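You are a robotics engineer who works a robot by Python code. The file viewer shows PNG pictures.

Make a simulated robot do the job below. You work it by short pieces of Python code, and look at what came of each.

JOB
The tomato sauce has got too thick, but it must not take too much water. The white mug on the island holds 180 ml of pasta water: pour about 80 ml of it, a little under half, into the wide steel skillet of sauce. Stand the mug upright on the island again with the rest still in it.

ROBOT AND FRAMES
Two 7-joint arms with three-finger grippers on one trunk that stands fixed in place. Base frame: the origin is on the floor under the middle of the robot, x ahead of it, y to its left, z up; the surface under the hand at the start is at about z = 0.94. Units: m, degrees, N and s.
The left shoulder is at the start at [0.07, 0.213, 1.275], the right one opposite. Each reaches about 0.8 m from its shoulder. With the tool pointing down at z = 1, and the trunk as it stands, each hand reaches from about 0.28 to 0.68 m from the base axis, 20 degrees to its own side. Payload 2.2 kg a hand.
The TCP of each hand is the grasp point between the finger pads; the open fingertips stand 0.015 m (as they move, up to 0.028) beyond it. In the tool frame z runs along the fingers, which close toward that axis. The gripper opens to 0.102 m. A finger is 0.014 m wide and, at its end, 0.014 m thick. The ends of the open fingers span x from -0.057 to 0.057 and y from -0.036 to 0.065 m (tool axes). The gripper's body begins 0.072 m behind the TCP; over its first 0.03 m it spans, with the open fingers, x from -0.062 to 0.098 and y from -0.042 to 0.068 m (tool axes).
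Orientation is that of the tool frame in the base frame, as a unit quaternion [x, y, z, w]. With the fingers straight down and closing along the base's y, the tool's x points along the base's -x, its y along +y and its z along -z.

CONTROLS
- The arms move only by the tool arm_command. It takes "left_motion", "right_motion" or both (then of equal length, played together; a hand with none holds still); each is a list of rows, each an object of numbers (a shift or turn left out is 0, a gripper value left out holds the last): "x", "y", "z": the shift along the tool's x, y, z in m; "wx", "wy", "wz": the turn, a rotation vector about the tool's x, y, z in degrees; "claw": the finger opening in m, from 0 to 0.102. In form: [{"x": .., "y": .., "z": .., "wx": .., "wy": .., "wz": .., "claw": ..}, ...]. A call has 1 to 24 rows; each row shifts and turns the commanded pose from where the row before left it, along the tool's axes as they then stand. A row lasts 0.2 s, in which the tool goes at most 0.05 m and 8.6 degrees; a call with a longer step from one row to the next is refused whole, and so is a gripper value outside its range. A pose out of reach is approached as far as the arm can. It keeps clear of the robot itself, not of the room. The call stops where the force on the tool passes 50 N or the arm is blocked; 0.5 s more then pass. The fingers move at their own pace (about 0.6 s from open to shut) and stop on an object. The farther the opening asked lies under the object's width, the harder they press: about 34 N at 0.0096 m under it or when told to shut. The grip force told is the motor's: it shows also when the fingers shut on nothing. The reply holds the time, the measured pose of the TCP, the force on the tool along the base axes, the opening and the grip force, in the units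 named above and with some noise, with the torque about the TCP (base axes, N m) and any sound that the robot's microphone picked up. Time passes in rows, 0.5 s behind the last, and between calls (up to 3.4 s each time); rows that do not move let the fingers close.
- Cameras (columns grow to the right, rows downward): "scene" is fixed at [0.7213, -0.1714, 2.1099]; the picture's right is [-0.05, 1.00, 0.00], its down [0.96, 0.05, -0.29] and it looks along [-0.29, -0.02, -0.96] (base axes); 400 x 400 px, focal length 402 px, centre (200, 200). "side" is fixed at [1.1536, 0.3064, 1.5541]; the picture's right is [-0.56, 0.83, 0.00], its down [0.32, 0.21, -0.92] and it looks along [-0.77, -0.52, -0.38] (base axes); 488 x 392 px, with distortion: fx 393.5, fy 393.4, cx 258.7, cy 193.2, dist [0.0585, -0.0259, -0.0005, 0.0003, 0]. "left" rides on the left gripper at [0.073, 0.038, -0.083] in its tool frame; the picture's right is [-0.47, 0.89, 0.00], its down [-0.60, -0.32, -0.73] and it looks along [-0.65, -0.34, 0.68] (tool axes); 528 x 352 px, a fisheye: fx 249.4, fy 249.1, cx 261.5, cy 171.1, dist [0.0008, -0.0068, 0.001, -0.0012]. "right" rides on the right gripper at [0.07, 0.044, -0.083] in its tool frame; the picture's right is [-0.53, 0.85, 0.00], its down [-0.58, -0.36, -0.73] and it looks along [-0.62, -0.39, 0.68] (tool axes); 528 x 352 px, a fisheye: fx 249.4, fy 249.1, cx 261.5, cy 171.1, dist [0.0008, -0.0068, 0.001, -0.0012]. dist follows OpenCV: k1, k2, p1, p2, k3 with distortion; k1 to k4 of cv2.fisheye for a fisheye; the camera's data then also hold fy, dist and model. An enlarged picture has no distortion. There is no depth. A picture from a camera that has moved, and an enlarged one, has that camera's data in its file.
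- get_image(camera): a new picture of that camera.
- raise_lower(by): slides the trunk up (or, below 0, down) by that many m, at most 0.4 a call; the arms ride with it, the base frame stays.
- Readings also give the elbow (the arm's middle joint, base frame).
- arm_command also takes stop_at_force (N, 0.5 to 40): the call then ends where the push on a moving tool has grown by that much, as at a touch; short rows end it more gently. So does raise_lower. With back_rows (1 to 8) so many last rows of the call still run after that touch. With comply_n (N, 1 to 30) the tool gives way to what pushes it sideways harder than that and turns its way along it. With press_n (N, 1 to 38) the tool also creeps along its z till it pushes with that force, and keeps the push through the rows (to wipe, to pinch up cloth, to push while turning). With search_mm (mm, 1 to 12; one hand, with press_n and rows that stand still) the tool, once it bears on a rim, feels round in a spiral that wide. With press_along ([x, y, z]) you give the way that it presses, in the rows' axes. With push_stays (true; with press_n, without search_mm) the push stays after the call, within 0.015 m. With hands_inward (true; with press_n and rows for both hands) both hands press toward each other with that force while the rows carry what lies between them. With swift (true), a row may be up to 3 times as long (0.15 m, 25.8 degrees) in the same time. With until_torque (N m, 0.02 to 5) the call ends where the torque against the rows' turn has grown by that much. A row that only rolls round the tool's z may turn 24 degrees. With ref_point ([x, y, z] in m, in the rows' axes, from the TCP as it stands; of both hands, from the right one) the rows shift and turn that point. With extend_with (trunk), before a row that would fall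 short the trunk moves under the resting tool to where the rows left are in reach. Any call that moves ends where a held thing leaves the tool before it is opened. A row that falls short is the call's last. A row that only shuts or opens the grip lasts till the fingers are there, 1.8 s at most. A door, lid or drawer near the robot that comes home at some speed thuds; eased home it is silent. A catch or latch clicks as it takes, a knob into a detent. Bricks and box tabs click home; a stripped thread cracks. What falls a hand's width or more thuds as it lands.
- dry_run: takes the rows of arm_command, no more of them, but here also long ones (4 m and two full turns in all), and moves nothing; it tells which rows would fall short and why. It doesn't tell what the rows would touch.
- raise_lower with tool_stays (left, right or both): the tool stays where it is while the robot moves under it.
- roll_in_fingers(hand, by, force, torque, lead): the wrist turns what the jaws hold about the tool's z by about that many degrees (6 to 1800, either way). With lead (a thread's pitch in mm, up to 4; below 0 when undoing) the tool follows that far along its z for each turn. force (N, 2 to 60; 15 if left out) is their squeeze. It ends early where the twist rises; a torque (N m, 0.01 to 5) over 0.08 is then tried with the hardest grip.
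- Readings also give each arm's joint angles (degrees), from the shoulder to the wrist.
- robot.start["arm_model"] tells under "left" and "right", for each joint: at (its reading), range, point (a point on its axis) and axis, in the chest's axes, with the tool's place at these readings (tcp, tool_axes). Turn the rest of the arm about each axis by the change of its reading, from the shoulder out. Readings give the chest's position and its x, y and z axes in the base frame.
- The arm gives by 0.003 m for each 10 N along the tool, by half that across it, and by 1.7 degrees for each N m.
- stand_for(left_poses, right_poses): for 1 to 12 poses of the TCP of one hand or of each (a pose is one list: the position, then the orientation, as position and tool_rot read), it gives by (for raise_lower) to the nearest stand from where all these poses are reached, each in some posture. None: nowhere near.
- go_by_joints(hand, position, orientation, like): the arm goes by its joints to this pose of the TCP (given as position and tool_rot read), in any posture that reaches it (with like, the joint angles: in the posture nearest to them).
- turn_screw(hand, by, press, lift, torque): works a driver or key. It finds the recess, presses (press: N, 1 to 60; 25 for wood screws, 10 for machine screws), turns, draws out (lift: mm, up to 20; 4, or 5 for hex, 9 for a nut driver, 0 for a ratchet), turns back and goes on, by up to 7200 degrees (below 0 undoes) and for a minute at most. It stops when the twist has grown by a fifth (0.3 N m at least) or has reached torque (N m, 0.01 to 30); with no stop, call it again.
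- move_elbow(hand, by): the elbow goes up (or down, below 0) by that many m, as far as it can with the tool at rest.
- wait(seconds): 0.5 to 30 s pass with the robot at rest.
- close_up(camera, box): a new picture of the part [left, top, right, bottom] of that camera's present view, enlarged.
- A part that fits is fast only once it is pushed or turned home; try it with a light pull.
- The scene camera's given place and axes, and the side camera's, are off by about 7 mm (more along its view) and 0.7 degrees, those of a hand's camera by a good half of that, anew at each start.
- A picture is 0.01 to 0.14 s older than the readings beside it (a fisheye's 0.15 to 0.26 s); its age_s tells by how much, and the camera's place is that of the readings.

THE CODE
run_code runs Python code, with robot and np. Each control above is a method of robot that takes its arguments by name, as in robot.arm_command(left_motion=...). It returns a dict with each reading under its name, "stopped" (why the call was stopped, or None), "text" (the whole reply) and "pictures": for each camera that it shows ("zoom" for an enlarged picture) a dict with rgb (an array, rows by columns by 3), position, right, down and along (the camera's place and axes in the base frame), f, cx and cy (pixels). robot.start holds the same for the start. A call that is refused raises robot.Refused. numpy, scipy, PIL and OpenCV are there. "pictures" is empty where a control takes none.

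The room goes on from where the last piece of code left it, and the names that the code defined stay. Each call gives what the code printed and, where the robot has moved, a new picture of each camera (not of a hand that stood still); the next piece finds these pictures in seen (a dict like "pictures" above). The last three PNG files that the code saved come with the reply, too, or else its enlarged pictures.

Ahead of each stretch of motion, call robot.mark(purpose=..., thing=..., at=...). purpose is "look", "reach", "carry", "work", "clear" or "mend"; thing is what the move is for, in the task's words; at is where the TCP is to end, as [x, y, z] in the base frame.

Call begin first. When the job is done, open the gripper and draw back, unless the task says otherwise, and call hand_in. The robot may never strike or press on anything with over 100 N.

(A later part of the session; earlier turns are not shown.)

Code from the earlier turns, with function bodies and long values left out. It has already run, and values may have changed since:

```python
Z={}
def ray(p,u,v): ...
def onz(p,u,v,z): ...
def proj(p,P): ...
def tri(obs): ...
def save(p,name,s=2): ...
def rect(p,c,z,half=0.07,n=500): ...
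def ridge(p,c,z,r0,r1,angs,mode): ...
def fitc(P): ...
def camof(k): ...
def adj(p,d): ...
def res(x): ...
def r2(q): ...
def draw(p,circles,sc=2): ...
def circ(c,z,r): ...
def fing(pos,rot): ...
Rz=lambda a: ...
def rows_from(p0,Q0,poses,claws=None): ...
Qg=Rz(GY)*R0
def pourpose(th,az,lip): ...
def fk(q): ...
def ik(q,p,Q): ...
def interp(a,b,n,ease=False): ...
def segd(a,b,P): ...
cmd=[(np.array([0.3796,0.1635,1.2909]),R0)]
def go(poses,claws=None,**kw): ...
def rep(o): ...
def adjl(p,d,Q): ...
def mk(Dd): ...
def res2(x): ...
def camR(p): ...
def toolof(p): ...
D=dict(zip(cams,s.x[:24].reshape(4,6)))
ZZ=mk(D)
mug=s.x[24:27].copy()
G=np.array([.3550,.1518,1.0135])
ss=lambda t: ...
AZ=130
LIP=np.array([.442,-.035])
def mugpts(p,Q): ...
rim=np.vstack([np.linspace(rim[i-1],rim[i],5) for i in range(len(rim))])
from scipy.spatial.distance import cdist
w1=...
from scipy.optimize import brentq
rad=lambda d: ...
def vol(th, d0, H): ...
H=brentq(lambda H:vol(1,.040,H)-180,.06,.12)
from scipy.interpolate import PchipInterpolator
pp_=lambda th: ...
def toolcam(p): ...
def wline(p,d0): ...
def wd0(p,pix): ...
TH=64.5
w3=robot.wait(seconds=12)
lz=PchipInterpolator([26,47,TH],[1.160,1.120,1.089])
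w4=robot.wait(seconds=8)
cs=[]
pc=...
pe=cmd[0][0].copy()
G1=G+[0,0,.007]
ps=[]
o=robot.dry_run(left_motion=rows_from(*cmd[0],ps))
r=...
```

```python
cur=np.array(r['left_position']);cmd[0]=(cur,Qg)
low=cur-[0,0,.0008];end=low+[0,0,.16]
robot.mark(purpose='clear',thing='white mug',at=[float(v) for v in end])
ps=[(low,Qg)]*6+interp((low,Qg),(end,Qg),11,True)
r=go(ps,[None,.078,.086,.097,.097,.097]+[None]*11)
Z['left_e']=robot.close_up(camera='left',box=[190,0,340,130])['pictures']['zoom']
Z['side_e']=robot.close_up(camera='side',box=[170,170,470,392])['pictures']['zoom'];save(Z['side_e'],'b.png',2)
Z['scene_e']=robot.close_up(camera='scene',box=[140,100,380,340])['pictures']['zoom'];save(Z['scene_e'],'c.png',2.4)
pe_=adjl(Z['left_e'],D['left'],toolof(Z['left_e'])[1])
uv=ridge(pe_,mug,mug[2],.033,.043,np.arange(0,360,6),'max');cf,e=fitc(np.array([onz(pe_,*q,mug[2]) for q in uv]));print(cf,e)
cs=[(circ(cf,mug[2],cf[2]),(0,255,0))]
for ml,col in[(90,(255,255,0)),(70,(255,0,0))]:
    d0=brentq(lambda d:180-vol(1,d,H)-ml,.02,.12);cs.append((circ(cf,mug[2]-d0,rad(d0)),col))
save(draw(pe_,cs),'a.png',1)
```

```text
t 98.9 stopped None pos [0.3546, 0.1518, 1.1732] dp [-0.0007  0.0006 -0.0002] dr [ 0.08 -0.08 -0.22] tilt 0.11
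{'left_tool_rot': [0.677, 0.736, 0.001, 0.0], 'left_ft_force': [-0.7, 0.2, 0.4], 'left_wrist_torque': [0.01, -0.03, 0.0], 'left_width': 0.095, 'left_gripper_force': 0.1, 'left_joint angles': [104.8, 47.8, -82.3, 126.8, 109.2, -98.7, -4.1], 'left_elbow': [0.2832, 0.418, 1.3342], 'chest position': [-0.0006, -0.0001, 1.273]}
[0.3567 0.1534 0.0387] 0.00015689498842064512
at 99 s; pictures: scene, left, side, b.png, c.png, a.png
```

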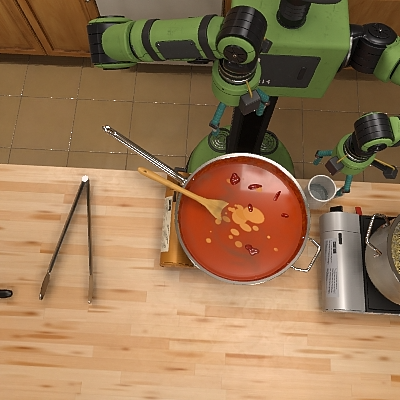

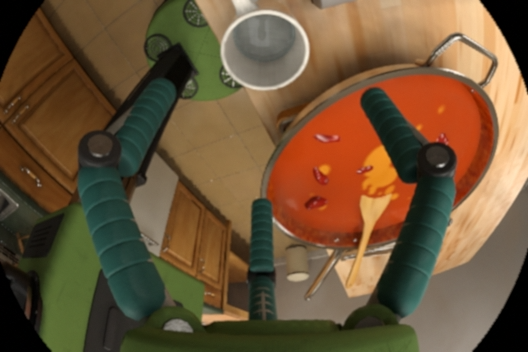

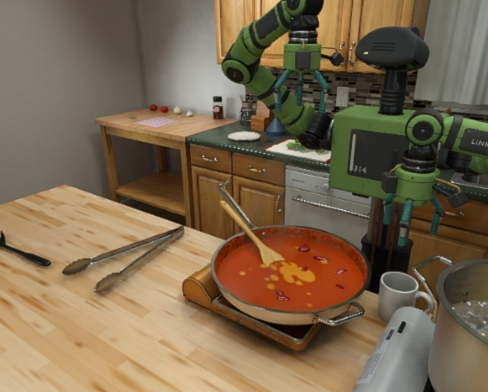

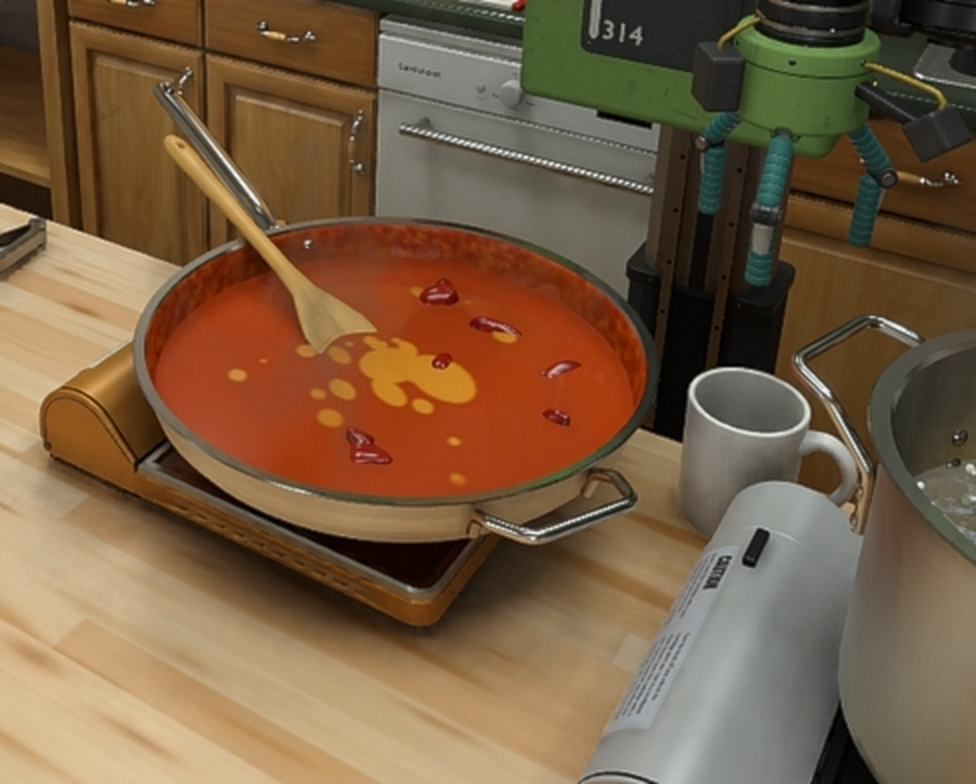

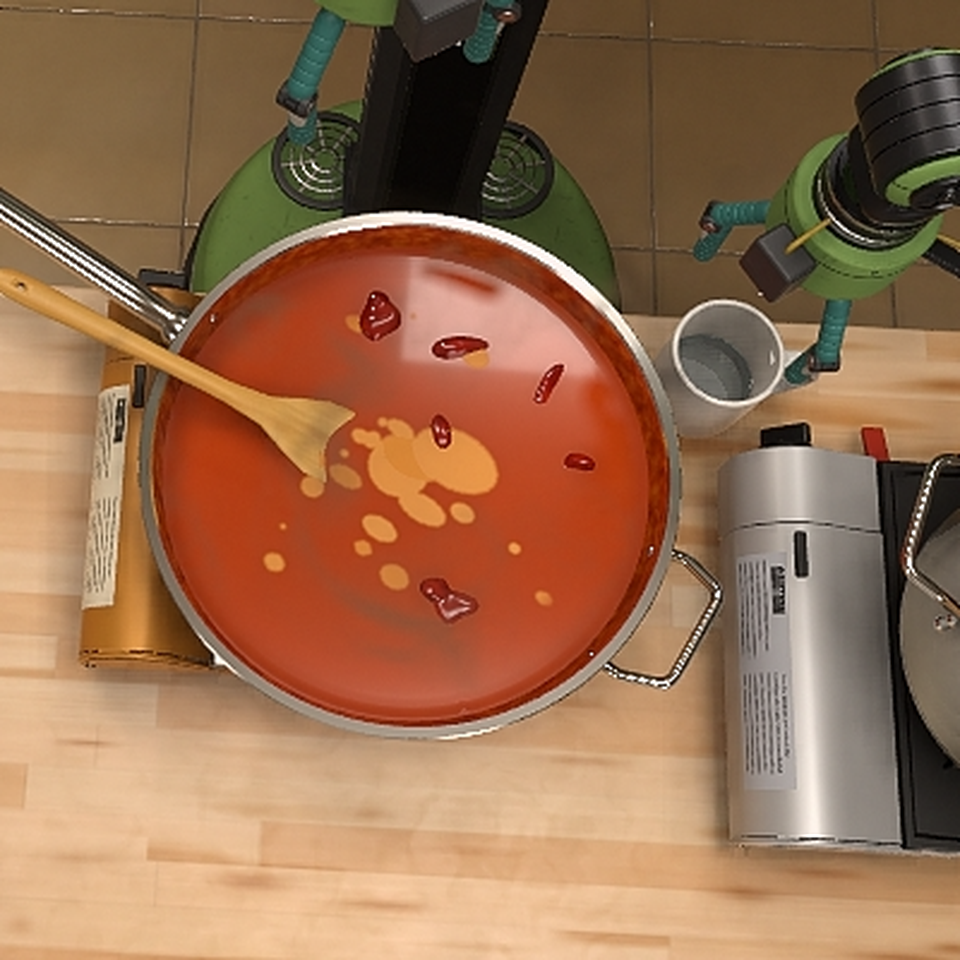

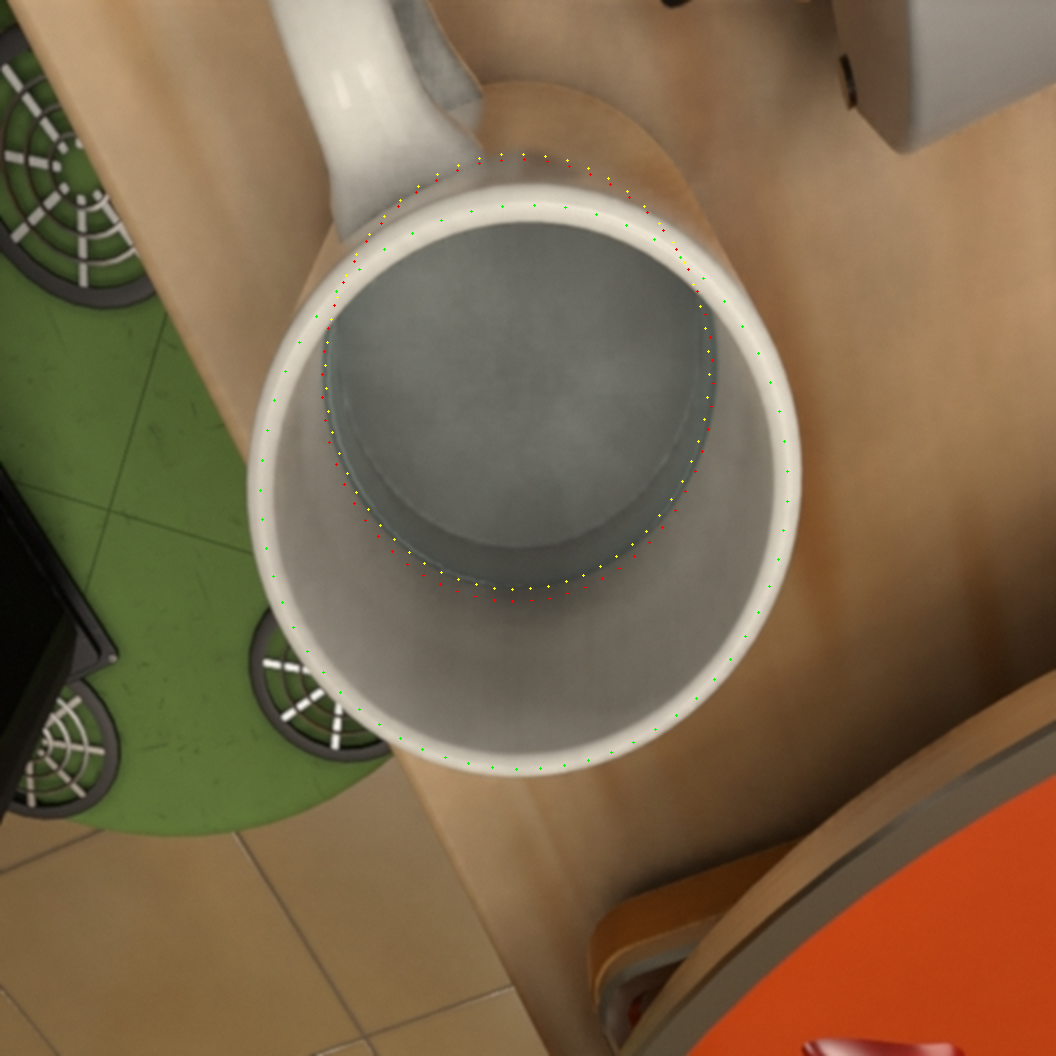

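```python
pz=adj(robot.close_up(camera='scene',box=[290,155,370,235])['pictures']['zoom'],D['scene'])
out=[]
for p,mls in[(ZZ['scene'],[(10,(255,255,0)),(-10,(255,0,0))]),(pz,[(90,(255,255,0)),(70,(255,0,0))])]:
    uv=ridge(p,mug,mug[2],.033,.043,np.arange(0,360,6),'max');cf,e=fitc(np.array([onz(p,*q,mug[2]) for q in uv]));print(cf,e)
    cs=[]
    for ml,col in mls:
        d0=brentq(lambda d:180-vol(1,d,H)-ml,.02,.12);cs.append((circ(cf,mug[2]-d0,rad(d0)),col))
    out.append(draw(p,cs,4)[360:960,320:940])
save(np.hstack(out),'a.png',1)
```

```text
[0.354  0.1525 0.038 ] 0.000196275979332642
[0.3548 0.1547 0.038 ] 0.00019823051798140146
at 99 s; pictures: a.png
```

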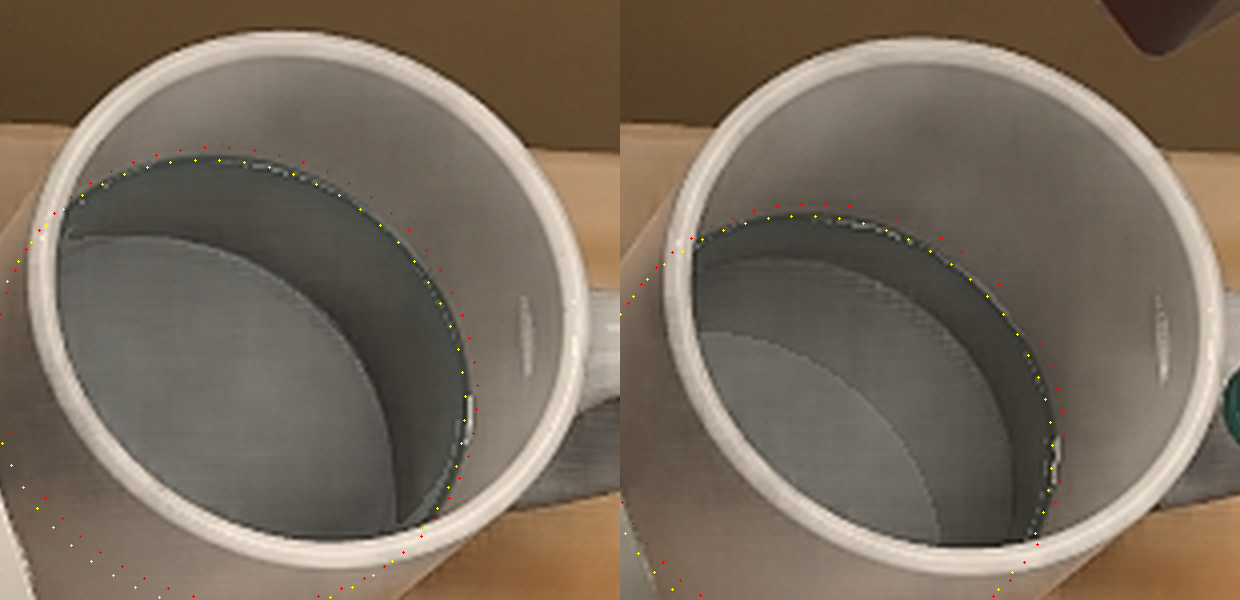

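Request:
hand_in()

```text
Handed in.
```

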